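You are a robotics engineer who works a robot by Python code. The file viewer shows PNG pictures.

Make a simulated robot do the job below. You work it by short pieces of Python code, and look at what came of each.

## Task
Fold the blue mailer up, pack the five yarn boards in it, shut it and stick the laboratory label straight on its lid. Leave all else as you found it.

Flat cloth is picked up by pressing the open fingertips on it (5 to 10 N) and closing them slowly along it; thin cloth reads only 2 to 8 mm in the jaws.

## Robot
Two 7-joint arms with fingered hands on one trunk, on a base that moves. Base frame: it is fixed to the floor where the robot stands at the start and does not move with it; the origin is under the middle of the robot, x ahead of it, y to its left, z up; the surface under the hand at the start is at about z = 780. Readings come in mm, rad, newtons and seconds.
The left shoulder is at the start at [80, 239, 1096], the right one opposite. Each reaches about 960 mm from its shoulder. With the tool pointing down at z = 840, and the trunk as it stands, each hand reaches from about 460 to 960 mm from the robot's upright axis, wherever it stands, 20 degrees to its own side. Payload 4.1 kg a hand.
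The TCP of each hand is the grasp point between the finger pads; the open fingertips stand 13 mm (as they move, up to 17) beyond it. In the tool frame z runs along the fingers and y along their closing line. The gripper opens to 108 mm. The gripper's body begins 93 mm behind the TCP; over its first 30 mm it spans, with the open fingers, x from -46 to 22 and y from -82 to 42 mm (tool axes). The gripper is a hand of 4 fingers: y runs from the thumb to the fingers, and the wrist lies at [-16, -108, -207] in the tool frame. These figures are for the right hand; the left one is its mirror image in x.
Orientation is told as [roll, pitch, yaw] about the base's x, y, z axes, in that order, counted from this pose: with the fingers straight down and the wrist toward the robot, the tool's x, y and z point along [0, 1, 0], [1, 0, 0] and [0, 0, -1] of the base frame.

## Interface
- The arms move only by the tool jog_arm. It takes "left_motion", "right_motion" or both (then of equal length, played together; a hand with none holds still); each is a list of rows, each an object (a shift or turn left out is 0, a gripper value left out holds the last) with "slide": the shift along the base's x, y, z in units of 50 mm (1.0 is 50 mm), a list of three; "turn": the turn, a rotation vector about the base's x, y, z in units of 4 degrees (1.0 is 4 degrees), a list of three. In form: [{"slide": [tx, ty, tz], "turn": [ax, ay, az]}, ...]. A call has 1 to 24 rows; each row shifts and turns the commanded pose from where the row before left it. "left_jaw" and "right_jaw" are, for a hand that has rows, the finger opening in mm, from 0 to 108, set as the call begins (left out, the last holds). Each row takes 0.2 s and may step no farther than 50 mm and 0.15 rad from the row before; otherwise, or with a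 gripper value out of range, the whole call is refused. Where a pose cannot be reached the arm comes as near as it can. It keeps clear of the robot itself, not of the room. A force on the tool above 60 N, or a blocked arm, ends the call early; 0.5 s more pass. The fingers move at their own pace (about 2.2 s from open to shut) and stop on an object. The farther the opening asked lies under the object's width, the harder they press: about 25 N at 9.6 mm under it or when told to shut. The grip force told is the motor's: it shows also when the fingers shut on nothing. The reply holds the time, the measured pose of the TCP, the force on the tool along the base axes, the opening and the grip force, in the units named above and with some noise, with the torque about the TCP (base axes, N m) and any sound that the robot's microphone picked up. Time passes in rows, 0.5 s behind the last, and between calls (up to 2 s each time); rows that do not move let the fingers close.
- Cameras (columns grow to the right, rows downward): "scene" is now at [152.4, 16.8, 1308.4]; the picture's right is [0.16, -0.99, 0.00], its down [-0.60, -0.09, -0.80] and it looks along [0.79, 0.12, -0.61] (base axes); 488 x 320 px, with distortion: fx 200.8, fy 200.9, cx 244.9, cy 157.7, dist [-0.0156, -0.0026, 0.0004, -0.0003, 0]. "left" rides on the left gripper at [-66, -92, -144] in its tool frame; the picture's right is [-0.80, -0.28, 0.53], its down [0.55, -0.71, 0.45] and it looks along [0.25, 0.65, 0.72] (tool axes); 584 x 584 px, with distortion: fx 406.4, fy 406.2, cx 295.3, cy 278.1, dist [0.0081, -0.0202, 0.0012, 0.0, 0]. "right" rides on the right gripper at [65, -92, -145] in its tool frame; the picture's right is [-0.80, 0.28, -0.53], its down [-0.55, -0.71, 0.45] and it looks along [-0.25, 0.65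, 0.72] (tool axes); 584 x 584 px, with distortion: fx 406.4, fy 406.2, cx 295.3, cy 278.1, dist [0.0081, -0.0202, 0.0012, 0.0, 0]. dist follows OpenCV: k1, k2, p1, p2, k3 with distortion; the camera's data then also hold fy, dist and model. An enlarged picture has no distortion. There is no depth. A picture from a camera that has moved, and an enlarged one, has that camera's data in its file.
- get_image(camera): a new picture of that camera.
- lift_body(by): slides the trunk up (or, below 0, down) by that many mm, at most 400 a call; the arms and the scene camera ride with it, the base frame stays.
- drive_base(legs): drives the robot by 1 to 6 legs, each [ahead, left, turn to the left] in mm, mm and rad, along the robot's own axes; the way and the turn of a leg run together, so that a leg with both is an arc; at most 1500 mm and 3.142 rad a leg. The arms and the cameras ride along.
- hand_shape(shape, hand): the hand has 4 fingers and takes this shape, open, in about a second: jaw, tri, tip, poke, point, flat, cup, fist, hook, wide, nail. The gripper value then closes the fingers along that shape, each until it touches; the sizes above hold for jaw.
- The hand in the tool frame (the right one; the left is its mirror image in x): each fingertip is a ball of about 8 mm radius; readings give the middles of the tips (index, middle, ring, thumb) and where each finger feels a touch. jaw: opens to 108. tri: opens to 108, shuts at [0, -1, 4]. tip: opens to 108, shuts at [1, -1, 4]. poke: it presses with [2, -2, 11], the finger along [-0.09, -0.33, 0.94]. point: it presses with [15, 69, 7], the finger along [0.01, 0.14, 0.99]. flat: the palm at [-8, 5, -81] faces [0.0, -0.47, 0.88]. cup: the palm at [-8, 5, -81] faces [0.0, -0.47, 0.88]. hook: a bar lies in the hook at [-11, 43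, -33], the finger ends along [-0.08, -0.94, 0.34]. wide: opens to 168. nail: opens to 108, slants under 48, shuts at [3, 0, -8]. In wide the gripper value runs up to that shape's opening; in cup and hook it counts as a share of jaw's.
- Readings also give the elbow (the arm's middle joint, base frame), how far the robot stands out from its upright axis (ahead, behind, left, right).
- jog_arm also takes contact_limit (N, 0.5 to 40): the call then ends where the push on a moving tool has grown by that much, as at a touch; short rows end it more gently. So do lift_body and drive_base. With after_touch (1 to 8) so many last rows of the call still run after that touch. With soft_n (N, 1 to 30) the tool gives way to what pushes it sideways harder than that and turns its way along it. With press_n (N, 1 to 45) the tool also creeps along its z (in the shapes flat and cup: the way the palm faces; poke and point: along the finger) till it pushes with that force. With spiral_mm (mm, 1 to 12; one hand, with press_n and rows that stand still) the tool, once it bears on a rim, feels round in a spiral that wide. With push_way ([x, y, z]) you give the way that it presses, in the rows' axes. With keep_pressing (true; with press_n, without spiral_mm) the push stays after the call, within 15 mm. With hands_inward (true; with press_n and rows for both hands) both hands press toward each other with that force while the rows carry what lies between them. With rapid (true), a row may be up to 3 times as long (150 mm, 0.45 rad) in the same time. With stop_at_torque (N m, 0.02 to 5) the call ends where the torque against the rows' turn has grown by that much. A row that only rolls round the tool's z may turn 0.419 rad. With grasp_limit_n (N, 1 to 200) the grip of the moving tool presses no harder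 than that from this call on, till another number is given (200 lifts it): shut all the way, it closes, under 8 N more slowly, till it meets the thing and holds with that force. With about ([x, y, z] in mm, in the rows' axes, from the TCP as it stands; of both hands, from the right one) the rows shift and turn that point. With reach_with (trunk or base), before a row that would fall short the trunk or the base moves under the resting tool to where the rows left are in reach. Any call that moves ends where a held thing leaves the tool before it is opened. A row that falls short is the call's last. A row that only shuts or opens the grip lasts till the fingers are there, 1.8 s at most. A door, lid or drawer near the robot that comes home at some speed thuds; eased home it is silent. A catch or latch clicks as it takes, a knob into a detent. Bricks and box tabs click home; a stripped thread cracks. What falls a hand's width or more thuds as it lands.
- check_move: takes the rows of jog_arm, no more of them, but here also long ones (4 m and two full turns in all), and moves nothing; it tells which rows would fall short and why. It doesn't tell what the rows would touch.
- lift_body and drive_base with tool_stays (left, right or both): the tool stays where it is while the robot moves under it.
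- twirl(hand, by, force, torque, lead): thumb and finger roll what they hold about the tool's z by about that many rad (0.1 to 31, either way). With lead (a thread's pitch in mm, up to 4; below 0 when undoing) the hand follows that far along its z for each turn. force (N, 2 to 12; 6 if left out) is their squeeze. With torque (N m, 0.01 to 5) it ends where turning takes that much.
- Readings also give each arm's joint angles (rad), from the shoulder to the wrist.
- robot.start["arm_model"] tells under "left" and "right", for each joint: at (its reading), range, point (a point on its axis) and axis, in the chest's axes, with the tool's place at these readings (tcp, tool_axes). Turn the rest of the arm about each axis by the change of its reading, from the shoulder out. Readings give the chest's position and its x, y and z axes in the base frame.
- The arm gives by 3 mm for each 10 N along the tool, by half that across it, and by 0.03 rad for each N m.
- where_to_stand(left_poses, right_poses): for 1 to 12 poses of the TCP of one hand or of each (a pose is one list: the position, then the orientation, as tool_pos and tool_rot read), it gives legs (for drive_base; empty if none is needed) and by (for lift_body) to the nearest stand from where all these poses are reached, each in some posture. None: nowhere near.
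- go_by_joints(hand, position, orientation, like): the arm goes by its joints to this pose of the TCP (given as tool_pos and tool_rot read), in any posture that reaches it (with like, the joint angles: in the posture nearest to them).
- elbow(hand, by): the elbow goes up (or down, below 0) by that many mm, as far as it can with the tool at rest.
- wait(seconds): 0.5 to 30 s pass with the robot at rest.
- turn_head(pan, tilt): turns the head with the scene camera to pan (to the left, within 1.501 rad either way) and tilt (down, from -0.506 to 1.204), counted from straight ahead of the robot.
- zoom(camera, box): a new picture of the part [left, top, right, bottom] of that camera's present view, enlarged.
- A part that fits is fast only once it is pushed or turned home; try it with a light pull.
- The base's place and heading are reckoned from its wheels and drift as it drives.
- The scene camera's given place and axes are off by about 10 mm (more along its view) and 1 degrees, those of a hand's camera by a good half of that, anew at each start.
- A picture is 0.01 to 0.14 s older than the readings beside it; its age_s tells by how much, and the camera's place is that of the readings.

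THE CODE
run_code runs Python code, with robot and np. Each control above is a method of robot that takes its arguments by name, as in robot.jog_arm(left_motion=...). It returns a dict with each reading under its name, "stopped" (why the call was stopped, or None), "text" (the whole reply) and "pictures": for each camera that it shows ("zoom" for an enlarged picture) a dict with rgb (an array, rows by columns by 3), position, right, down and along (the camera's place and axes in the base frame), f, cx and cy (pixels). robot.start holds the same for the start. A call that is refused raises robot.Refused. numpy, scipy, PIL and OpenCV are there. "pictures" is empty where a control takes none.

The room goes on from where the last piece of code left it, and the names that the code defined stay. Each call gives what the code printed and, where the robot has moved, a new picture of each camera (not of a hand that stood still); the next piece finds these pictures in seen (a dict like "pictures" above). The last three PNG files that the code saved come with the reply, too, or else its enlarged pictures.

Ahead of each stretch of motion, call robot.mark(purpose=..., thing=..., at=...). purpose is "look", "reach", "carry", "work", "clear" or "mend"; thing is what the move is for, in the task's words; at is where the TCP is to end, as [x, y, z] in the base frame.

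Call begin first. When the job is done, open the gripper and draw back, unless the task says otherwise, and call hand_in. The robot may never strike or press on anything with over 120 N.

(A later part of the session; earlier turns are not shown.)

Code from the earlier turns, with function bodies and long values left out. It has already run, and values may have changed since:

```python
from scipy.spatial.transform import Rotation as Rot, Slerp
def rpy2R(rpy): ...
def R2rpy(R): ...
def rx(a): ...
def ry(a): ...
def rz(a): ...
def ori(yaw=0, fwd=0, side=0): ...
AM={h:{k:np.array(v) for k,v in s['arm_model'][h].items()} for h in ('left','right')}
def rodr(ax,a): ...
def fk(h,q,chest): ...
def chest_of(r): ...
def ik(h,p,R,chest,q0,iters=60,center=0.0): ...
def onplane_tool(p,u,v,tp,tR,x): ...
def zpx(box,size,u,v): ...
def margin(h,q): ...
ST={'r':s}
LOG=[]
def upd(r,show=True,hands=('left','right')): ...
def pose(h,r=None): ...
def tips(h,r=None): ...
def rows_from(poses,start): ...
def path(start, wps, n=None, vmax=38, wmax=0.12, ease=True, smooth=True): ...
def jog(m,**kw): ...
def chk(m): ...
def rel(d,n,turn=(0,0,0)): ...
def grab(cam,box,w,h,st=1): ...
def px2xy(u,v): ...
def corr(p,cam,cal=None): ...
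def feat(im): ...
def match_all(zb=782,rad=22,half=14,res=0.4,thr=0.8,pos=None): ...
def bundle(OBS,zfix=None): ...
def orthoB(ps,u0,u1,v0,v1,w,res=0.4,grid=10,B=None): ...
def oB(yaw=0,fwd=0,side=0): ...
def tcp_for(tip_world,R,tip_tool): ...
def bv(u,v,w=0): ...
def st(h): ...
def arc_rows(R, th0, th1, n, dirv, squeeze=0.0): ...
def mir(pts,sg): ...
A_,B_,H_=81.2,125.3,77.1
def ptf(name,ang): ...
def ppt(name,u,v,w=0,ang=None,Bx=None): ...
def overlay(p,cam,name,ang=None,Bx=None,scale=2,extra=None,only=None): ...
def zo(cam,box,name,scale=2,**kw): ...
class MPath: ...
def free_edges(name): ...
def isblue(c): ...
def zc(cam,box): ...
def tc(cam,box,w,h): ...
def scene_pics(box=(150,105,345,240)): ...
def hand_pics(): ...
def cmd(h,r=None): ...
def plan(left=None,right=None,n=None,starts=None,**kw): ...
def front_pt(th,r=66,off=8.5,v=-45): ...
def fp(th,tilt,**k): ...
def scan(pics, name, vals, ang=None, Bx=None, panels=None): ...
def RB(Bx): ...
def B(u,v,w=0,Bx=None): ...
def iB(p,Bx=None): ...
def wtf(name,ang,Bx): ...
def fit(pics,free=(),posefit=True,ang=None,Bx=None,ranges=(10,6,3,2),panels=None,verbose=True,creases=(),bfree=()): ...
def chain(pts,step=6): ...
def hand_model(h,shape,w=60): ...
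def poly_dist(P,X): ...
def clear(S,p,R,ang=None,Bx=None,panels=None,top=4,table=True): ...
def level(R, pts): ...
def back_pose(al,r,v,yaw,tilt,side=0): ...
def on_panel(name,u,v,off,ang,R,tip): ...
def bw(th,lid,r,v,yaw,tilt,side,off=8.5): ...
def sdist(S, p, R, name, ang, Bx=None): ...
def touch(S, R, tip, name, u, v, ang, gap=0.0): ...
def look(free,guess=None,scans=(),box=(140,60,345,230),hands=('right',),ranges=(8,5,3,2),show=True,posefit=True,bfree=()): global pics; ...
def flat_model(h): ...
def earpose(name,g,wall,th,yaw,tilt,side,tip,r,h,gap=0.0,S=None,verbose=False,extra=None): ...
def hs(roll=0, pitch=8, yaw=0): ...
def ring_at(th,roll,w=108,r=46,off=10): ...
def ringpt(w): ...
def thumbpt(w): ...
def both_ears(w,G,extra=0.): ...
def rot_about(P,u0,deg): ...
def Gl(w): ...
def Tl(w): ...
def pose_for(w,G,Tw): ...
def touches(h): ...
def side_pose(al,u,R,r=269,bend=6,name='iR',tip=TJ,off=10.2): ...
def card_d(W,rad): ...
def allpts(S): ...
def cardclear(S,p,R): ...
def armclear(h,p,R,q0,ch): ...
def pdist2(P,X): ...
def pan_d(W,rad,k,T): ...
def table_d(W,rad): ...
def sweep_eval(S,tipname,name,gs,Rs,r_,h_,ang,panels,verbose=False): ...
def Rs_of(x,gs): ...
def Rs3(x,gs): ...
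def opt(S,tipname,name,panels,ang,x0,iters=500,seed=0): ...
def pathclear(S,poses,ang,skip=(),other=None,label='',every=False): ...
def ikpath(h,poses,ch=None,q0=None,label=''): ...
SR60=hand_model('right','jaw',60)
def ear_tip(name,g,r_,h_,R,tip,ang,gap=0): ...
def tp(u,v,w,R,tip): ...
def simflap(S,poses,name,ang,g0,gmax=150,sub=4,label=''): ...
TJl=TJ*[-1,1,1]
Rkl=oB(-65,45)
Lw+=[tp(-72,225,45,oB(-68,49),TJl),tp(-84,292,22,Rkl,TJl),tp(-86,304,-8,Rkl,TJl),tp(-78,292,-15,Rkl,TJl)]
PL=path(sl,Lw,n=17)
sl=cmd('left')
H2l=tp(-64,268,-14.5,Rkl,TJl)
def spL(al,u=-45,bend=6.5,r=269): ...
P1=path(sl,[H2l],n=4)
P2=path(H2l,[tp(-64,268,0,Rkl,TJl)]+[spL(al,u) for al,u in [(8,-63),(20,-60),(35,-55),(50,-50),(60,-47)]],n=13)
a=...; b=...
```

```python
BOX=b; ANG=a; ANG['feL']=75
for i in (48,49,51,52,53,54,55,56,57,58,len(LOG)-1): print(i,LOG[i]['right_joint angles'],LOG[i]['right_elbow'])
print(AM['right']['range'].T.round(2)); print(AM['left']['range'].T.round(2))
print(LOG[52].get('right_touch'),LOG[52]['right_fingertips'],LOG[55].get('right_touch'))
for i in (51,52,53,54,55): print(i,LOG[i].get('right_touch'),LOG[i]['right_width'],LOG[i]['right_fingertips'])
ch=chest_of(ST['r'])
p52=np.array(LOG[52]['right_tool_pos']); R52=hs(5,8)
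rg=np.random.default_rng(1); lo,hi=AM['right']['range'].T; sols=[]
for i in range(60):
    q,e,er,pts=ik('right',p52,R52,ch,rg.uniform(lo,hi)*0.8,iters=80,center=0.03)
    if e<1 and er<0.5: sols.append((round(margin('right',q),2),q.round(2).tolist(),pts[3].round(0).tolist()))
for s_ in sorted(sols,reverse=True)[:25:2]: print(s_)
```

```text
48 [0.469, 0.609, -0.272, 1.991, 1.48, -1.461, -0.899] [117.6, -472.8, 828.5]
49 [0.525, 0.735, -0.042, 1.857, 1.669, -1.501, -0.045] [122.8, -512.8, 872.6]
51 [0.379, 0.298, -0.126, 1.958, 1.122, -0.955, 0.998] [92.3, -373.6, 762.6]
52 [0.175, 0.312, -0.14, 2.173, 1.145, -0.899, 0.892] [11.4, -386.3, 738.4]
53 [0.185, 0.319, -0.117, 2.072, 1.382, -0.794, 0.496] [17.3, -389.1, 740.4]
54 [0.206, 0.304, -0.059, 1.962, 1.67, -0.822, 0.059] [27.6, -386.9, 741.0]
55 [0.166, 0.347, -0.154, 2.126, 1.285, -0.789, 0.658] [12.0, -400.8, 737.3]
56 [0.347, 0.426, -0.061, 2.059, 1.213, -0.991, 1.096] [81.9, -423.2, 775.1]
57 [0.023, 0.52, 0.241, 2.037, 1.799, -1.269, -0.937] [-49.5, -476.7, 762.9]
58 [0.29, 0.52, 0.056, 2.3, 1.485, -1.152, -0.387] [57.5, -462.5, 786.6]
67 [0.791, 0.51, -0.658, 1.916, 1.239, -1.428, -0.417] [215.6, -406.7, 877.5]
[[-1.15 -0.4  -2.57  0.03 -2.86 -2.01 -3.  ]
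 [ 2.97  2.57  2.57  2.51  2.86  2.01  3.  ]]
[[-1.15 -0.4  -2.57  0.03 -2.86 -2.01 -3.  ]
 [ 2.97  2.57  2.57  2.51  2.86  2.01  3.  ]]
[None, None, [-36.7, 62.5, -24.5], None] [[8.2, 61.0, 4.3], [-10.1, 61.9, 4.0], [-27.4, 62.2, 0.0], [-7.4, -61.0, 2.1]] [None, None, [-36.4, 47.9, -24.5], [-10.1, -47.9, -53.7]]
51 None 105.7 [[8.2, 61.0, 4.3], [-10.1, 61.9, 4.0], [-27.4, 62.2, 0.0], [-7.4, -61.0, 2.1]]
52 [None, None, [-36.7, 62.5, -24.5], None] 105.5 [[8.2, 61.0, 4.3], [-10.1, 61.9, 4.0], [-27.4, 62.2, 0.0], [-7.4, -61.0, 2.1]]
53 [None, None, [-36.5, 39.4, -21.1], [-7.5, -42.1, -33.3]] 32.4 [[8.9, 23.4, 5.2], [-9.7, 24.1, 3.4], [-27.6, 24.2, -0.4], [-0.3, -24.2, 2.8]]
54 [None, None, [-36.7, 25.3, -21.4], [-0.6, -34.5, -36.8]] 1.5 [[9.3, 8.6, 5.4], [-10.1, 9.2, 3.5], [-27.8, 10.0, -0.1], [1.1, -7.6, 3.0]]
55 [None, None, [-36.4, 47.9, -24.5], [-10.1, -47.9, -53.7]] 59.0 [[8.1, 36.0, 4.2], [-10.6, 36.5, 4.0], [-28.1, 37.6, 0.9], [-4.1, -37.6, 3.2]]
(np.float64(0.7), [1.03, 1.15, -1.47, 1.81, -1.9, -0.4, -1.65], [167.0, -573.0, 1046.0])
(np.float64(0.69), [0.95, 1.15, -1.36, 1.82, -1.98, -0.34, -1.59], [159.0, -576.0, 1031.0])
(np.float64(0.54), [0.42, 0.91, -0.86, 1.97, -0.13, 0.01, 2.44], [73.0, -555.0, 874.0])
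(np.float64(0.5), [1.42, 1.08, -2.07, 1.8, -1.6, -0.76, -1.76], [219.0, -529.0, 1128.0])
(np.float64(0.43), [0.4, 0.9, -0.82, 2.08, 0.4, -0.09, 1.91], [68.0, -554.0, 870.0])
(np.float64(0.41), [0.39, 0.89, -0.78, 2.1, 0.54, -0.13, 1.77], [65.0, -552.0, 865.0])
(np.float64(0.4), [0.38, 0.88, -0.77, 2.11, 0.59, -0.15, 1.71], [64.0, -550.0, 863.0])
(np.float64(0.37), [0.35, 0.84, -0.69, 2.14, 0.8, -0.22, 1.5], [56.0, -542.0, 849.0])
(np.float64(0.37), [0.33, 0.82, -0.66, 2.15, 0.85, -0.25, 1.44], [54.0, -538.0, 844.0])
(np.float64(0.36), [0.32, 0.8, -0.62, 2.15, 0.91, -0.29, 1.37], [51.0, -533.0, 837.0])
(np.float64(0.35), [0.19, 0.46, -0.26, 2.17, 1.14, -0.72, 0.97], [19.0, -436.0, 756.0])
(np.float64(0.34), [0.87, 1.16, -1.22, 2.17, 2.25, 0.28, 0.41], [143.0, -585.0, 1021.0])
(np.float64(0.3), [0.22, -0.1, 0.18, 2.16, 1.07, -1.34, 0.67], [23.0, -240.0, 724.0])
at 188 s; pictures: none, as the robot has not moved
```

```python
def JM(h,w): return hand_model(h,'jaw',w)
def ftip(h,w): return np.array([0,w/2+7.5,4.0])
def ttip(h,w): return np.array([(1 if h=='left' else -1)*np.interp(w,[0,30,60,108],[-1,0.6,3.6,7.4]),-(w/2+7.5),3.0])
def side_ang(s,al,phi,base=None,a1=None):
    a_=dict(base or ANG); a1=phi/2 if a1 is None else a1; a_.update({'s'+s:al,'r'+s:a1,'i'+s:phi-a1}); return a_
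def rollpose(s,al,phi,l,fwd,w,u=-8,off=9.3,a1=None):
    h='left' if s=='L' else 'right'; sg=1 if s=='L' else -1; R=oB(-90*sg,fwd,0); a_=side_ang(s,al,phi,a1=a1)
    return tcp_for(ppt('i'+s,u,sg*(209+l),-2.2-off,a_),R,ftip(h,w)),R
A2=side_ang('L',45,8); A2.update(feL=74,beL=73)
S70=JM('left',70); T70=ttip('left',70)
top_=spL(115,bend=7)
startL=rollpose('L',45,8,62,52,70,off=17)
pathclear(S70,[startL],A2,every=True); print(iB(startL[0]+startL[1]@T70))
def spL70(al,bend,r=269): return (side_pose(al,-45,Rkl,name='iL',tip=T70,bend=bend,r=r)[0],Rkl)
F70=ftip('left',70)
Lw=[spL70(92,7),spL70(70,5),spL70(45,3),tp(-25,235,143,oB(-78,49),F70),tp(-12,250,118,oB(-87,52),F70),startL]
PL=path(top_,Lw,n=18)
pathclear(S70,PL[7:],A2,other=(SR60,[pose('right')]),label='L'); q1=ikpath('left',PL)
q,e,er,pts=ik('left',*startL,chest_of(ST['r']),q1); print(pts.round(0))
```

```text
0 [406. 264. 848.] [(6.3, 'middle', 'iL'), (25.0, 'thumb', 'table'), (57.3, 'index', 'rL')]
[ -3.61 289.12  30.69]
L [(0, -2.8, 'thumb', 'iL'), (1, -5.7, 'thumb', 'iL'), (2, 12.3, 'thumb', 'iL'), (3, 30.5, 'thumb', 'iL'), (4, 23.2, 'middle', 'iL'), (5, 16.1, 'index', 'iL'), (6, 12.1, 'index', 'iL'), (7, 10.3, 'index', 'iL'), (8, 12.2, 'index', 'iL'), (9, 9.1, 'middle', 'iL'), (10, 6.3, 'middle', 'iL')]
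 left end q [ 0.38  0.71  0.18  1.48  2.22 -1.63 -1.16] worst margin,idx,err (np.float64(0.14), 1, np.float64(0.0)) forearm-card 80
[[ -89.  126. 1091.]
 [ -81.  199. 1093.]
 [ -41.  272. 1013.]
 [  78.  443.  842.]
 [ 183.  472.  861.]
 [ 414.  494.  890.]
 [ 416.  439.  889.]]
at 188 s; pictures: none, as the robot has not moved
```

```python
sl=cmd('left')
P1=path(sl,[spL(78,bend=7),spL(96,bend=7),top_],n=10)
robot.mark(purpose='work',thing='left side wall of the blue mailer',at=[float(x) for x in top_[0]])
r=jog({'left_motion':rows_from(P1,sl)})
touches('left');touches('right')
a,b=look(['front','back','lid','beL','feL','sL','iL','rL'],guess={'sL':108,'rL':14,'iL':14,'feL':130,'beL':120},box=(130,60,370,240),hands=('left',))
```

```text
t 190.3 stopped: None
  left pos [383.9, 43.5, 928.0] rpy [  0.3 -45.  -63. ] F [0.5, 1.8, 1.0] T [0.07, -0.01, 0.01] w 28.8 g 0.1
  right pos [422.7, -57.8, 795.8] rpy [-3.1 -0.4 90.1] F [-0.4, -1.4, 19.9] T [0.0, 0.17, 0.04] w 59.8 g 0.1
  > left_touch: [-, -, -, [-2.4, -25.9, 12.6]]
  > right_touch: [[13.3, 40.0, 12.2], -, -, [-0.1, -41.9, 11.9]]
  > left joints allow a turn about the tool's z of: [3.84, -1.745]
  touches(box) left [None, None, None, [-43.5, 53.4, 118.5]]
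  touches(box) right [[-13.5, -16.2, 0.9], None, None, [-2.8, -98.5, 1.3]]
fit c [423.1  -1.3] yaw 2.09 {} {'front': 62.3, 'back': 50.3, 'lid': -0.8, 'beL': 120.3, 'feL': 131.7, 'sL': 103.8, 'iL': 2.4, 'rL': 36.5} inl lid:7/8 tuck:113/114 dL:32/44 dR:44/60 back:2/4 feL:46/49 beL:11/22 iL:108/122 floor:61/88 feR:97/118 beR:45/49 sR:41/44 iR:45/74 front:59/74
at 190 s; pictures: scene, left, z2.png, z3.png
```

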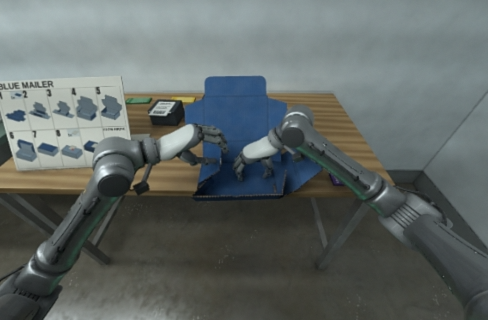

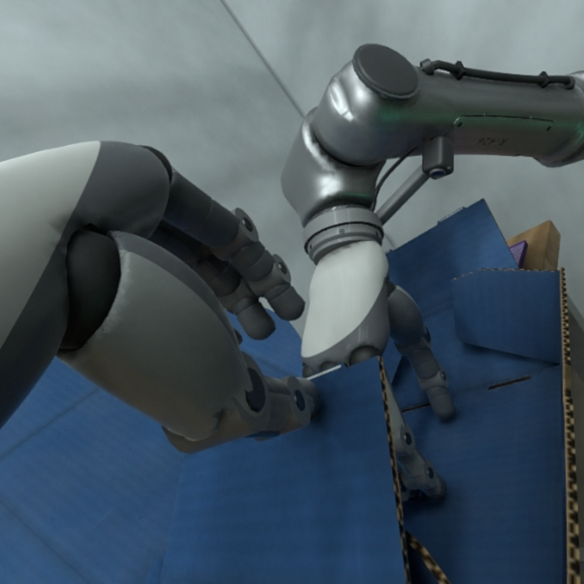

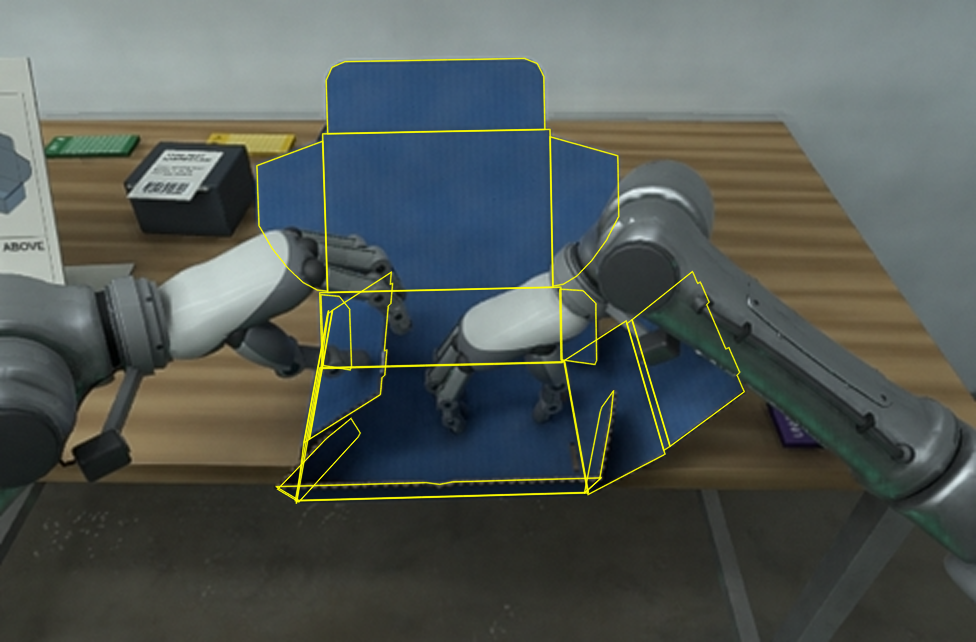

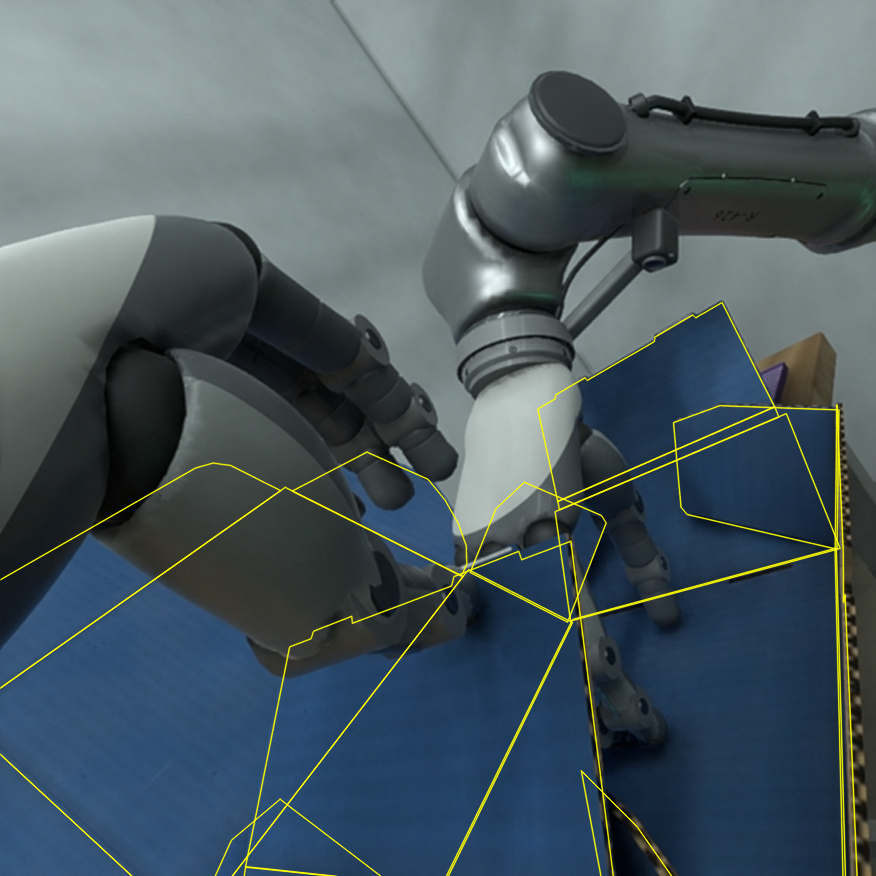

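```python
BOX=b; sl=cmd('left')
PL=path(sl,Lw,n=18)
robot.mark(purpose='reach',thing='left inner wall of the blue mailer',at=[float(x) for x in PL[-1][0]])
r=jog({'left_motion':rows_from(PL,sl)},left_jaw=70)
touches('left');st('left')
ANG=dict(a); ANG.update(sL=42,rL=8,iL=4,feL=74,beL=73)
a,b=look(['front','back','lid','beL','feL','feR','beR','sL','iL','sR','iR','dR','dL'],scans=[('sL',30,55,['sL','iL'])],box=(130,60,370,240),hands=('left','right'))
```

```text
t 194.4 stopped: None
  left pos [404.8, 262.1, 846.1] rpy [  0.2 -52.1 -87.9] F [-0.2, -0.3, 0.9] T [-0.01, 0.01, 0.02] w 69.4 g 0.1
  right pos [422.9, -57.6, 796.1] rpy [-3.1 -0.2 89.9] F [-0.8, -2.3, 20.1] T [-0.08, 0.15, -0.09] w 60.7 g 0.2
  > right_touch: [[13.0, 39.9, 12.3], -, -, [0.5, -42.6, 12.8]]
  > left joints allow a turn about the tool's z of: [1.92, -4.712]
  touches(box) left []
   left tips(box) [[-17.6, 233.6, 95.0], [-3.7, 289.0, 28.7]] tool [[-8.9, 43.2, 4.7], [5.0, -43.1, 1.7]]
fit c [422.5  -1.1] yaw 2.06 {} {'front': 61.4, 'back': 49.2, 'lid': -0.1, 'beL': 73.6, 'feL': 65.8, 'feR': 74.3, 'beR': 72.8, 'sL': 47.6, 'iL': 2.3, 'sR': 43.2, 'iR': 2.8, 'dR': 13.9, 'dL': 1.5} inl lid:6/8 tuck:111/113 dL:71/81 dR:40/42 floor:143/183 back:5/8 feL:50/82 beL:63/71 sL:29/38 iL:78/106 feR:95/112 beR:40/40 sR:42/44 iR:36/38 front:78/109
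at 194 s; pictures: scene, left, z2.png, z3.png, z4.png
```

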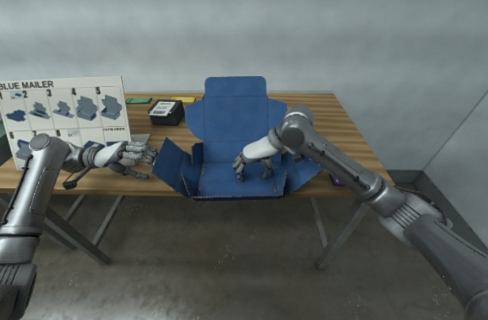

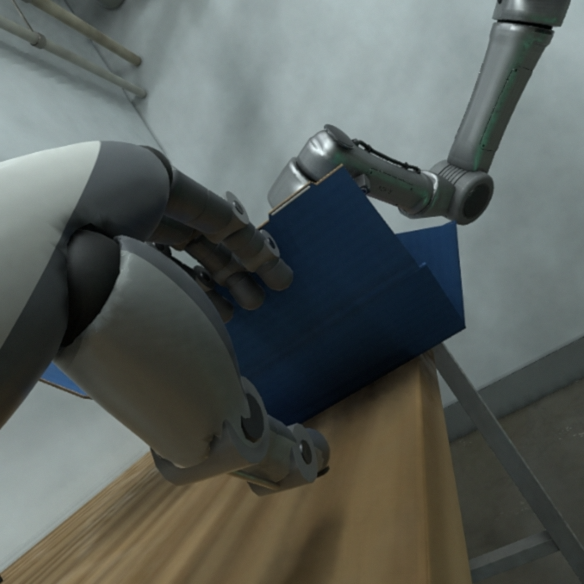

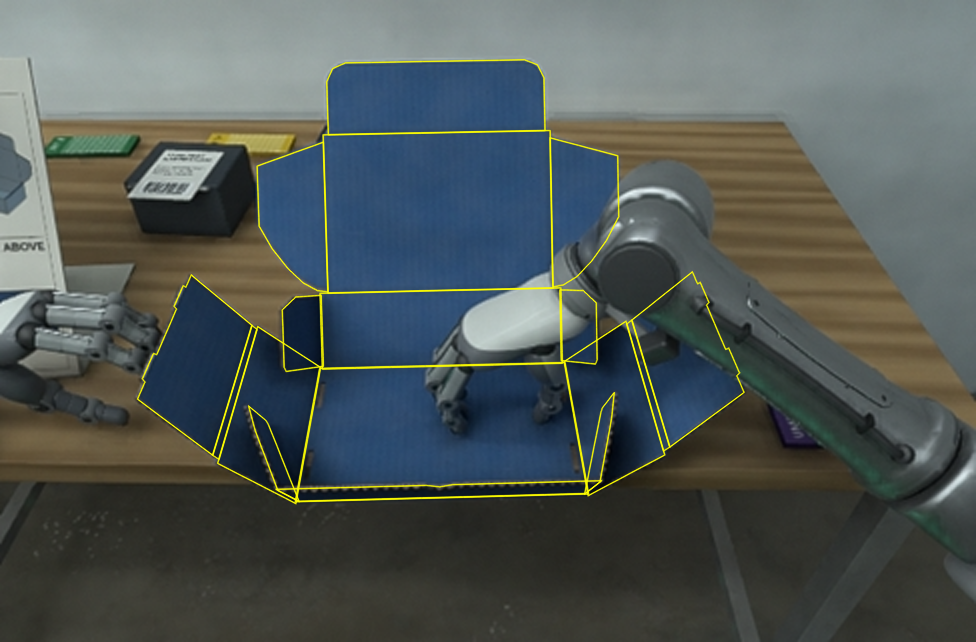

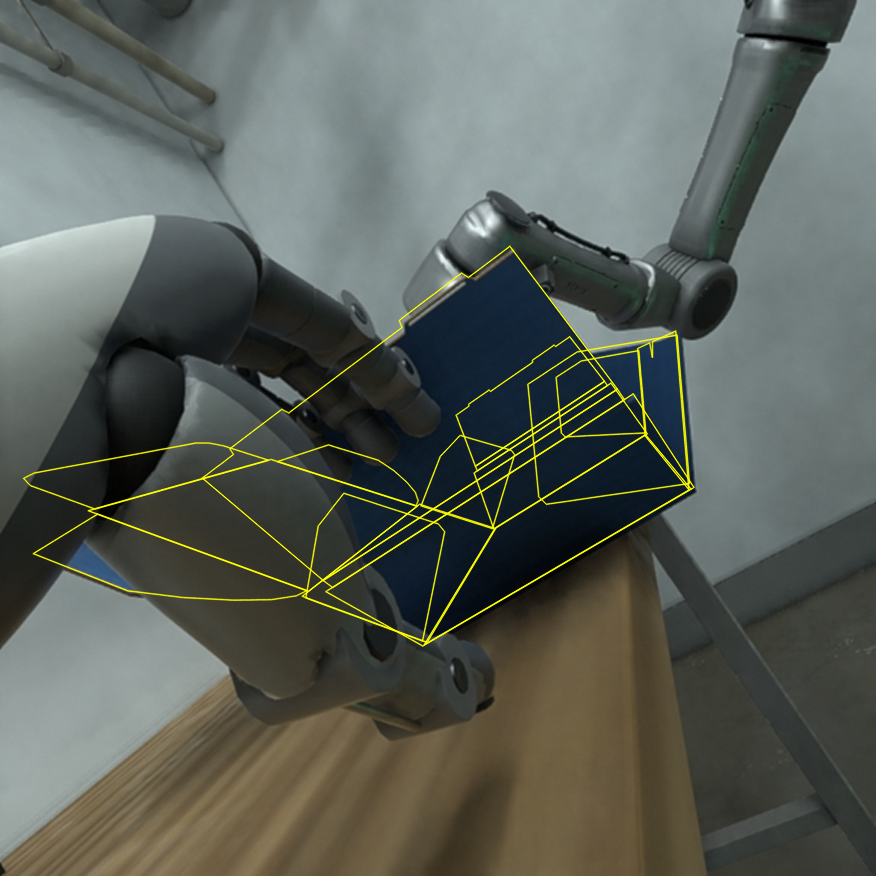

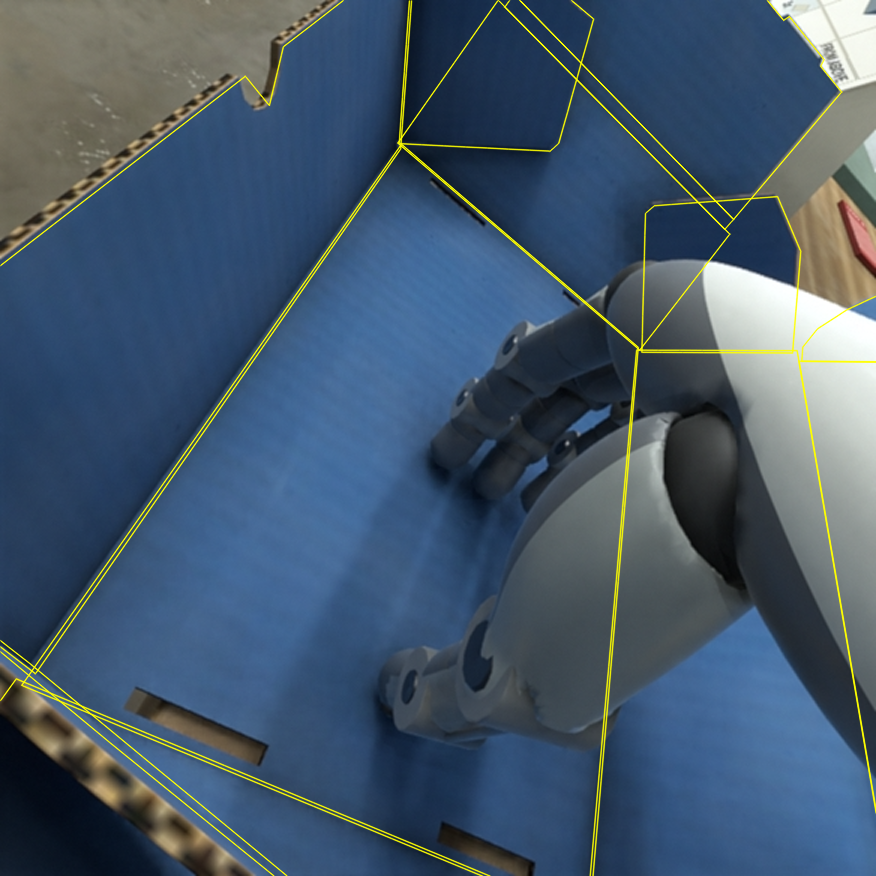

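```python
BOX=b; ANG=a
def rotyz(P,c,deg):
    P=np.array(P,float); t=np.radians(deg); d=P[...,1:3]-c; Q=P.copy()
    Q[...,1]=c[0]+d[...,0]*np.cos(t)+d[...,1]*np.sin(t); Q[...,2]=c[1]-d[...,0]*np.sin(t)+d[...,1]*np.cos(t); return Q
def wide_model(h,w):
    S=hand_model('right','jaw',108)
    S['ring']=np.array(chain([((-30,31,-84),9),((-29,60,-42),8),((-28.5,62.5,-20),8),((-27.6,62,0),7.5)]))
    k=(w-108)/60
    for n,c in (('index',(32,-82)),('middle',(35,-85)),('ring',(32,-84))): S[n]=rotyz(S[n],np.array(c),21*k)
    S['thumb']=rotyz(S['thumb'],np.array((-34,-93)),-19.5*k); S['thumb'][:,0]-=4*k*np.linspace(0,1,len(S['thumb']))
    if h=='left':
        for v in S.values(): v[:,0]*=-1
    return S
def Gw(w): return rotyz([-36.7,62.5,-22],np.array((32,-84)),21*(w-108)/60)
for w in (108,138,168): S=wide_model('right',w); print(w,[S[k][-1].round(0).tolist() for k in ('index','middle','ring','thumb')],Gw(w).round(0))
def eartop(r): return np.interp(r,[0,51.5,77],[75.1,71.8,59.3])
def holdpose(th,g,r,w,roll,pitch,yaw,dz=0):
    a_=dict(ANG); a_.update(back=th,beR=g); R=hs(roll,pitch,-yaw)
    return (tcp_for(ppt('beR',A_+eartop(r),-122.5-r,-1.1,a_)+[0,0,dz],R,Gw(w)),R),a_
def maxopen(S,P,a_):
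    A=allpts(S); W=A[:,:3]@P[1].T+P[0]
    for al in np.arange(a_['sR'],-1,-1.):
        b_=dict(a_); b_['sR']=al
        if min(pan_d(W,A[:,3],k,wtf(k,b_,BOX)).min() for k in ('sR','rR','iR'))>0: return al
S168=wide_model('right',168)
for th,g,r_,w,roll,pitch,yaw,fr in [(49,73,48,168,-12,10,12,61),(65,78,48,168,-8,10,12,61),(80,85,48,168,-3,10,12,61),(90,90,49,168,2,10,12,61),(90,90,49,168,8,10,12,61),(90,90,49,168,12,10,12,61),(90,90,49,168,12,10,18,61),(90,90,47,135,11,10,20,88),(90,90,47,128,11,10,12,88)]:
    P,a_=holdpose(th,g,r_,w,roll,pitch,yaw); a_['front']=fr; a_['feR']=74 if fr<80 else 82; S=wide_model('right',w)
    res=pathclear(S,[P],a_,skip=('beR','sR','rR','iR'),every=True,label='th%d roll%d yaw%d thumb%s sR<=%s'%(th,roll,yaw,iB(P[0]+P[1]@S['thumb'][-1,:3]).round(0),maxopen(S,P,a_)))
    q,e,er,_=ik('right',*P,chest_of(ST['r']),LOG[52]['right_joint angles']); print('     q',q.round(2),round(e,1))
```

```text
108 [[9.0, 62.0, 4.0, 8.0], [-10.0, 62.0, 4.0, 8.0], [-28.0, 62.0, 0.0, 8.0], [-6.0, -62.0, 3.0, 8.0]] [-37.  62. -22.]
138 [[9.0, 77.0, -3.0, 8.0], [-10.0, 77.0, -3.0, 8.0], [-28.0, 77.0, -7.0, 8.0], [-8.0, -77.0, -3.0, 8.0]] [-37.  73. -29.]
168 [[9.0, 90.0, -13.0, 8.0], [-10.0, 91.0, -12.0, 8.0], [-28.0, 90.0, -16.0, 8.0], [-10.0, -92.0, -12.0, 8.0]] [-37.  83. -37.]
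th49 roll-12 yaw12 thumb[-60. -67. 140.] sR<=43.19413700145998 0 [457. -77. 912.] [(27.8, 'ring', 'dR'), (29.7, 'ring', 'lid'), (30.2, 'ring', 'back')]
     q [ 0.3   0.12 -0.21  2.19  0.57 -1.15  1.44] 0.0
th65 roll-8 yaw12 thumb[-89. -64. 129.] sR<=43.19413700145998 0 [428. -74. 907.] [(27.8, 'ring', 'dR'), (28.5, 'ring', 'lid'), (28.7, 'ring', 'back')]
     q [ 0.22  0.1  -0.24  2.26  0.55 -1.11  1.37] 0.0
th80 roll-3 yaw12 thumb[-116.  -60.  109.] sR<=43.19413700145998 0 [402. -69. 894.] [(14.9, 'palm', 'feR'), (27.2, 'middle', 'lid'), (28.1, 'ring', 'back')]
     q [ 0.12  0.08 -0.27  2.31  0.54 -1.03  1.25] 0.0
th90 roll2 yaw12 thumb[-134.  -58.   86.] sR<=42.19413700145998 0 [384. -66. 880.] [(3.8, 'palm', 'feR'), (16.8, 'thumb', 'front'), (26.7, 'middle', 'lid')]
     q [ 0.04  0.08 -0.29  2.32  0.57 -0.94  1.11] 0.0
th90 roll8 yaw12 thumb[-135.  -61.   68.] sR<=37.19413700145998 0 [380. -67. 871.] [(2.5, 'thumb', 'feR'), (6.9, 'thumb', 'front'), (29.5, 'middle', 'lid')]
     q [ 0.01  0.09 -0.28  2.3   0.65 -0.84  0.96] 0.0
th90 roll12 yaw12 thumb[-135.  -63.   56.] sR<=34.19413700145998 0 [379. -68. 865.] [(-5.0, 'thumb', 'feR'), (-0.9, 'thumb', 'front'), (30.6, 'ring', 'lid')]
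     q [-0.    0.11 -0.28  2.28  0.72 -0.78  0.85] 0.0
th90 roll12 yaw18 thumb[-128.  -46.   56.] sR<=40.19413700145998 0 [385. -60. 865.] [(-3.4, 'thumb', 'front'), (-2.0, 'thumb', 'feR'), (28.4, 'middle', 'lid')]
     q [-0.04  0.   -0.32  2.28  0.53 -0.76  0.89] 0.0
th90 roll11 yaw20 thumb[-99. -47.  66.] sR<=38.19413700145998 0 [397. -69. 870.] [(-0.7, 'thumb', 'front'), (1.5, 'thumb', 'feR'), (29.4, 'ring', 'back')]
     q [-0.02 -0.01 -0.3   2.27  0.48 -0.78  0.93] 0.0
th90 roll11 yaw12 thumb[-102.  -68.   68.] sR<=31.19413700145998 0 [392. -80. 871.] [(3.3, 'thumb', 'front'), (5.0, 'thumb', 'feR'), (33.3, 'ring', 'back')]
     q [ 0.03  0.13 -0.25  2.27  0.74 -0.8   0.89] 0.0
at 194 s; pictures: none, as the robot has not moved
```

```python
sr=cmd('right')
Phov,_=holdpose(49,73,46,168,-9,6,16,dz=16)
Rmid=Slerp([0,1],Rot.from_matrix([sr[1],Phov[1]]))
Rw=[(sr[0]+[0,0,60],Rmid(0.08).as_matrix()),(sr[0]+[12,-6,118],Rmid(0.35).as_matrix()),Phov]
PR=path(sr,Rw,n=22)
pathclear(SR60,PR,ANG,label='R'); ikpath('right',PR)
pathclear(S168,[Phov],ANG,every=True); pathclear(JM('right',108),[Phov],ANG,every=True)
m={'right_motion':rows_from(PR,sr)}; print(max(np.linalg.norm(r_['turn'])*4 for r_ in m['right_motion']),Phov[0])
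chk(m)
```

```text
R [(0, 18.6, 'thumb', 'floor'), (1, 37.6, 'thumb', 'feR'), (2, 40.2, 'thumb', 'feR'), (3, 42.7, 'thumb', 'feR'), (4, 45.4, 'thumb', 'feR'), (5, 48.3, 'thumb', 'feR'), (6, 50.3, 'thumb', 'feR'), (7, 51.0, 'thumb', 'feR'), (8, 51.6, 'thumb', 'feR'), (9, 52.5, 'thumb', 'feR'), (10, 53.8, 'thumb', 'feR'), (11, 47.7, 'palm', 'iR'), (12, 39.6, 'palm', 'iR'), (13, 32.1, 'palm', 'iR'), (14, 25.5, 'palm', 'iR'), (15, 19.4, 'palm', 'iR'), (16, 13.9, 'palm', 'iR'), (17, 9.2, 'palm', 'iR'), (18, 6.6, 'palm', 'iR'), (19, 5.0, 'palm', 'iR'), (20, 5.3, 'palm', 'iR'), (21, 6.1, 'palm', 'iR')]
 right end q [ 0.28  0.19 -0.31  2.2   0.46 -0.97  1.58] worst margin,idx,err (np.float64(0.31), 21, np.float64(0.0)) forearm-card 526
 0 [459. -75. 926.] [(6.1, 'palm', 'iR'), (13.4, 'ring', 'beR'), (36.3, 'ring', 'dR')]
 0 [459. -75. 926.] [(6.1, 'palm', 'iR'), (11.9, 'ring', 'beR'), (40.5, 'palm', 'feR')]
6.423083184121421 [459.11 -74.58 925.64]
every row is in reach
right fingertips at the last pose, as now bent (base frame): [[497.0, -79.0, 925.0], [493.0, -80.0, 906.0], [489.0, -85.0, 889.0], [422.0, -62.0, 924.0]]
at 194 s; pictures: scene
```

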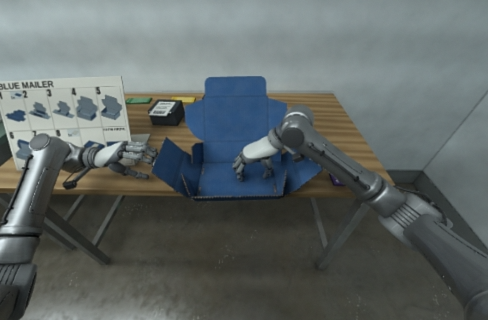

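```python
Phov=(Phov[0]+[0,0,5],Phov[1]); Rw[-1]=Phov
PR=path(sr,Rw,n=22)
robot.mark(purpose='reach',thing='back-right ear and front wall of the blue mailer',at=[float(x) for x in Phov[0]])
r=jog({'right_motion':rows_from(PR,sr)},right_jaw=108)
r=upd(robot.hand_shape(shape='wide',hand='right'))
print(r['right_fingertips'],r['right_joint angles'])
a,b=look(['front','back','lid','beL','feL','feR','beR','sL','sR'],box=(130,60,370,240),hands=('right',))
```

```text
t 199.3 stopped: None
  left pos [404.9, 262.7, 844.6] rpy [  0.1 -51.9 -87.8] F [0.2, 0.4, -0.3] T [0.02, -0.03, 0.01] w 69.4 g 0.1
  right pos [459.3, -74.3, 926.9] rpy [ 84.1   8.8 -14.8] F [1.0, 0.0, 0.1] T [-0.02, -0.01, 0.02] w 108.0 g 0.1
  > right joints allow a turn about the tool's z of: [1.745, -6.283]
t 200.2 stopped: None
  left pos [404.9, 262.6, 844.6] rpy [  0.1 -51.9 -87.8] F [-0.1, 0.3, 0.0] T [0.03, -0.04, 0.01] w 69.4 g 0.1
  right pos [459.3, -74.6, 927.1] rpy [ 84.4   8.8 -14.6] F [0.0, -0.2, 0.0] T [0.01, 0.01, 0.01] w 164.9 g 0.0
[[7.9, 91.1, -18.9], [-9.0, 89.2, -15.2], [-28.3, 92.0, -21.9], [-10.3, -90.1, -16.5]] [0.267, 0.192, -0.312, 2.22, 0.454, -0.965, 1.588]
fit c [422.8  -1.2] yaw 1.95 {} {'front': 61.3, 'back': 49.2, 'lid': 0.3, 'beL': 73.5, 'feL': 65.7, 'feR': 74.5, 'beR': 72.9, 'sL': 47.4, 'sR': 43.3} inl lid:9/12 tuck:163/177 dL:95/116 dR:86/110 floor:152/154 back:12/15 feL:48/55 beL:74/77 sL:20/20 iL:70/92 feR:116/118 beR:60/60 sR:43/48 iR:25/27 front:63/74
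at 200 s; pictures: scene, right, z2.png, z3.png
```

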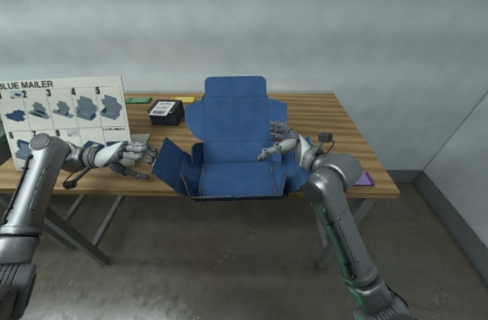

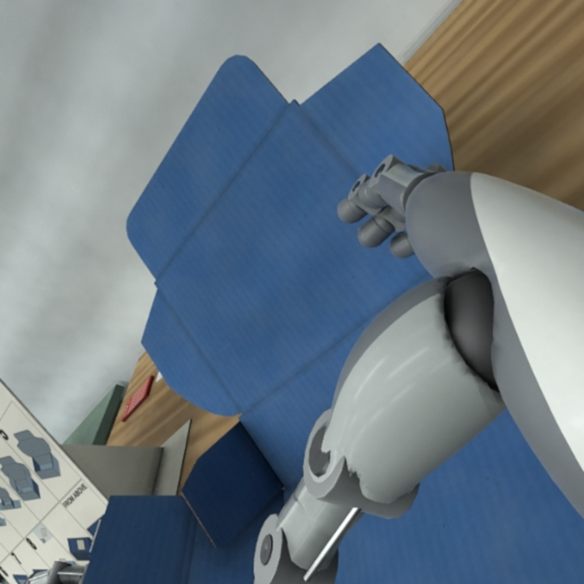

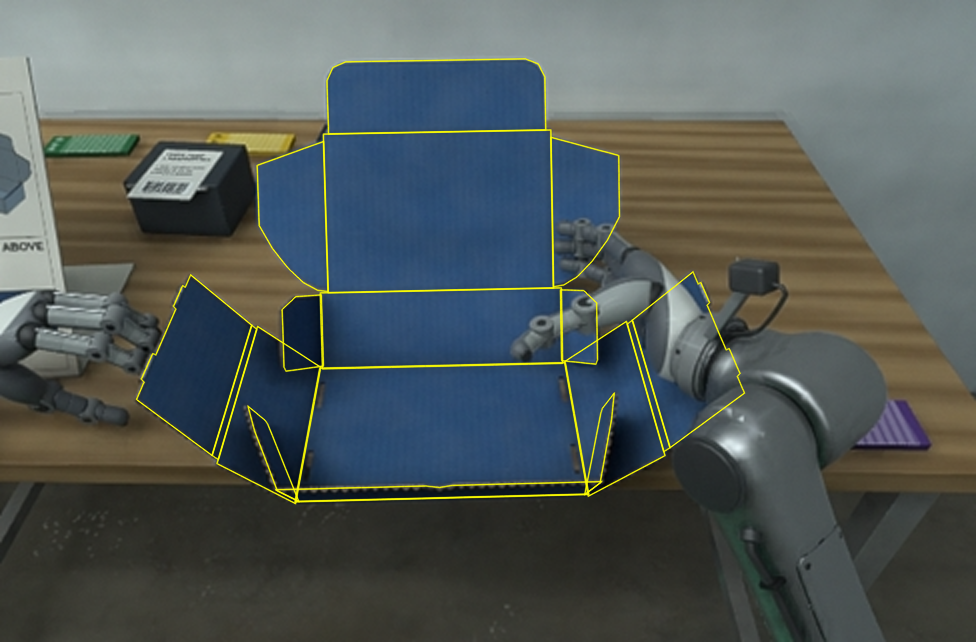

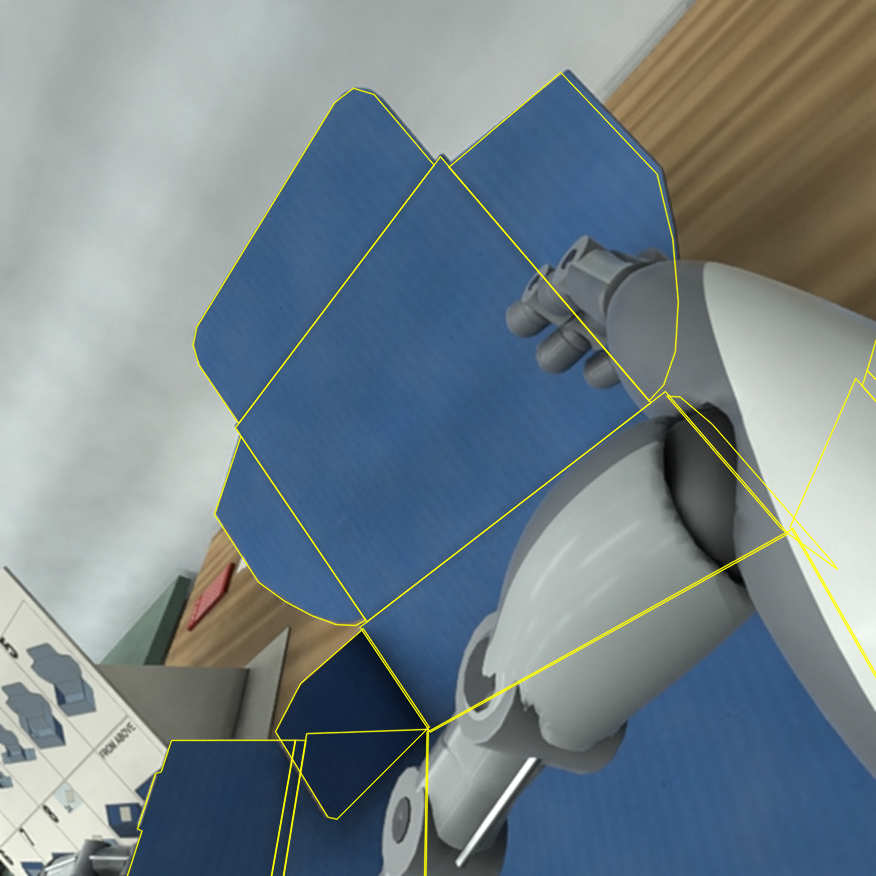

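```python
BOX=b; ANG=a
def wide_model(h,w):
    S=hand_model('right','jaw',108)
    S['ring']=np.array(chain([((-30,31,-84),9),((-29,60,-44),8),((-28.5,62.5,-21),8),((-27.6,62,0),7.5)]))
    k=(w-108)/57
    for n,c,tip in (('index',(32,-82),(91,-18.9)),('middle',(35,-85),(89.2,-15.2)),('ring',(32,-84),(92,-21.9))):
        full=rotyz(S[n],np.array(c),24); e=np.array(tip)-full[-1,1:3]
        S[n]=rotyz(S[n],np.array(c),24*k); S[n][:,1:3]+=k*np.outer(np.linspace(0,1,len(S[n]))**2,e)
    full=rotyz(S['thumb'],np.array((-34,-93)),-20); e=np.array((-90.1,-16.5))-full[-1,1:3]
    S['thumb']=rotyz(S['thumb'],np.array((-34,-93)),-20*k); t=np.linspace(0,1,len(S['thumb'])); S['thumb'][:,0]-=4*k*t; S['thumb'][:,1:3]+=k*np.outer(t**2,e)
    if h=='left':
        for v in S.values(): v[:,0]*=-1
    return S
def Gw(w):
    A=wide_model('right',w)['ring']; d=np.linalg.norm(A[:,:3]-A[-1,:3],axis=1); return np.array([-36.7]+[np.interp(21,d[::-1],A[::-1,i]) for i in (1,2)])
S165=wide_model('right',165); print(Gw(165),Gw(130),Gw(108))
sr,sl=cmd('right'),cmd('left')
keys=[(49,73,46,-9),(58,76,46,-7),(68,80,46,-4),(78,85,47,-1),(86,88,47,1)]
Rw=[holdpose(th,g,r_,165,roll,6,16)[0] for th,g,r_,roll in keys]
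PR=path(sr,Rw,n=16)
for (th,g,r_,roll),P in zip(keys,Rw):
    a_=dict(ANG); a_.update(back=th,beR=g); pathclear(S165,[P],a_,skip=('sR','rR','iR'),every=True,label='th%d sR<=%.0f'%(th,maxopen(S165,P,a_)))
Lw=[rollpose('L',48,11,62,52,70,u=0),rollpose('L',58,13,63,52,70,u=6),rollpose('L',69,15,64,52,70,u=10)]
PL=[sl]*3+path(sl,Lw,n=9); PL+= [PL[-1]]*(16-len(PL))
for i in range(16):
    G=iB(PR[i][0]+PR[i][1]@Gw(165)); print(i,G.round(0),'back~',round(np.degrees(np.arctan2(G[2]+1,G[0]-81.2))-32.5),'L tip',iB(PL[i][0]+PL[i][1]@F70).round(0))
a_=side_ang('L',69,15); a_.update(back=90,beL=88,feL=80); pathclear(S70,[PL[-1]],a_,every=True)
ikpath('right',PR); ikpath('left',PL)
```

```text
[-36.7   83.99 -41.29] [-36.7   71.79 -27.67] [-36.7   62.5  -20.97]
th49 sR<=41 0 [459. -70. 909.] [(-1.9, 'ring', 'beR'), (26.0, 'ring', 'dR'), (26.1, 'palm', 'feR')]
th58 sR<=43 0 [444. -68. 908.] [(-1.3, 'ring', 'beR'), (21.6, 'palm', 'feR'), (25.5, 'ring', 'dR')]
th68 sR<=43 0 [426. -66. 903.] [(-0.6, 'ring', 'beR'), (14.2, 'palm', 'feR'), (25.5, 'ring', 'dR')]
th78 sR<=43 0 [408. -62. 895.] [(0.1, 'ring', 'beR'), (4.4, 'palm', 'feR'), (26.6, 'ring', 'lid')]
th86 sR<=43 0 [395. -60. 887.] [(-2.0, 'palm', 'feR'), (0.1, 'ring', 'beR'), (19.9, 'thumb', 'front')]
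0 [  96. -139.   95.] back~ 49 L tip [ -9. 235.  93.]
1 [  96. -138.   88.] back~ 48 L tip [ -9. 235.  93.]
2 [  96. -136.   83.] back~ 48 L tip [ -9. 235.  93.]
3 [  95. -136.   82.] back~ 48 L tip [ -6. 232.  98.]
4 [  89. -135.   83.] back~ 52 L tip [ -2. 226. 105.]
5 [  82. -134.   84.] back~ 57 L tip [  1. 219. 112.]
6 [  77. -133.   84.] back~ 60 L tip [  4. 211. 119.]
7 [  73. -132.   84.] back~ 63 L tip [  6. 202. 125.]
8 [  68. -131.   83.] back~ 67 L tip [  7. 193. 130.]
9 [  63. -130.   82.] back~ 70 L tip [  9. 183. 135.]
10 [  58. -129.   81.] back~ 73 L tip [ 10. 176. 138.]
11 [  54. -127.   80.] back~ 76 L tip [ 10. 172. 140.]
12 [  49. -126.   79.] back~ 79 L tip [ 10. 172. 140.]
13 [  45. -125.   77.] back~ 83 L tip [ 10. 172. 140.]
14 [  41. -125.   75.] back~ 85 L tip [ 10. 172. 140.]
15 [  39. -124.   74.] back~ 87 L tip [ 10. 172. 140.]
 0 [426. 200. 891.] [(2.1, 'index', 'iL'), (31.2, 'ring', 'dL'), (57.6, 'index', 'rL')]
 right end q [ 0.09  0.28 -0.5   2.26  0.27 -0.68  1.55] worst margin,idx,err (np.float64(0.25), 15, np.float64(0.0)) forearm-card 612
 left end q [ 0.44  0.66  0.14  1.61  2.16 -1.51 -1.03] worst margin,idx,err (np.float64(0.39), 1, np.float64(0.0)) forearm-card 79
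at 200 s; pictures: none, as the robot has not moved
```

```python
keys=[(49,73,46,-9),(58,76,46,-8),(68,80,46,-6),(78,85,47,-4),(86,88,47,-2)]
Rw=[holdpose(th,g,r_,165,roll,6,16)[0] for th,g,r_,roll in keys]
PR=path(sr,Rw,n=16)
robot.mark(purpose='work',thing='back wall and left side wall of the blue mailer',at=[float(x) for x in PR[-1][0]])
r=jog({'left_motion':rows_from(PL,sl),'right_motion':rows_from(PR,sr)})
touches('right');touches('left'); print(r.get('right_touch'))
a,b=look(['front','back','lid','beL','feL','feR','beR','sL','iL','sR'],guess={'back':86,'beR':85,'beL':87,'sL':69,'feL':78},scans=[('back',70,95,['lid','tuck','dL','dR'])],box=(130,40,370,240),hands=('right','left'))
```

```text
t 204.5 stopped: None
  left pos [425.7, 198.9, 893.6] rpy [  0.  -52.  -88.4] F [0.5, 0.6, 0.1] T [-0.03, 0.01, 0.02] w 68.9 g 0.1
  right pos [395.3, -59.9, 891.0] rpy [ 83.4   1.9 -14. ] F [1.9, -0.3, 3.4] T [-0.22, -0.16, 0.06] w 166.6 g 0.0
  > left_touch: [[-3.9, 45.8, 11.7], -, -, -]
  > right_touch: [-, -, [-36.1, 88.4, -43.4], -]
  > left joints allow a turn about the tool's z of: [2.094, -3.665]
  > right joints allow a turn about the tool's z of: [1.745, -6.283]
  touches(box) right [None, None, [41.4, -127.2, 74.9], None]
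  touches(box) left [[5.6, 162.5, 140.2], None, None, None]
[None, None, [-36.1, 88.4, -43.4], None]
fit c [422.7  -1.4] yaw 1.36 {} {'front': 60.7, 'back': 82.2, 'lid': 0.6, 'beL': 86.2, 'feL': 79.6, 'feR': 74.5, 'beR': 86.1, 'sL': 70.1, 'iL': 4.1, 'sR': 43.6} inl lid:3/11 tuck:122/149 dL:44/98 dR:98/112 floor:125/143 back:5/7 feL:59/76 beL:97/129 sL:24/29 iL:105/124 beR:36/42 sR:30/35 iR:57/67 front:107/115 feR:35/39
at 204 s; pictures: scene, right, left, z2.png, z3.png, z4.png
```

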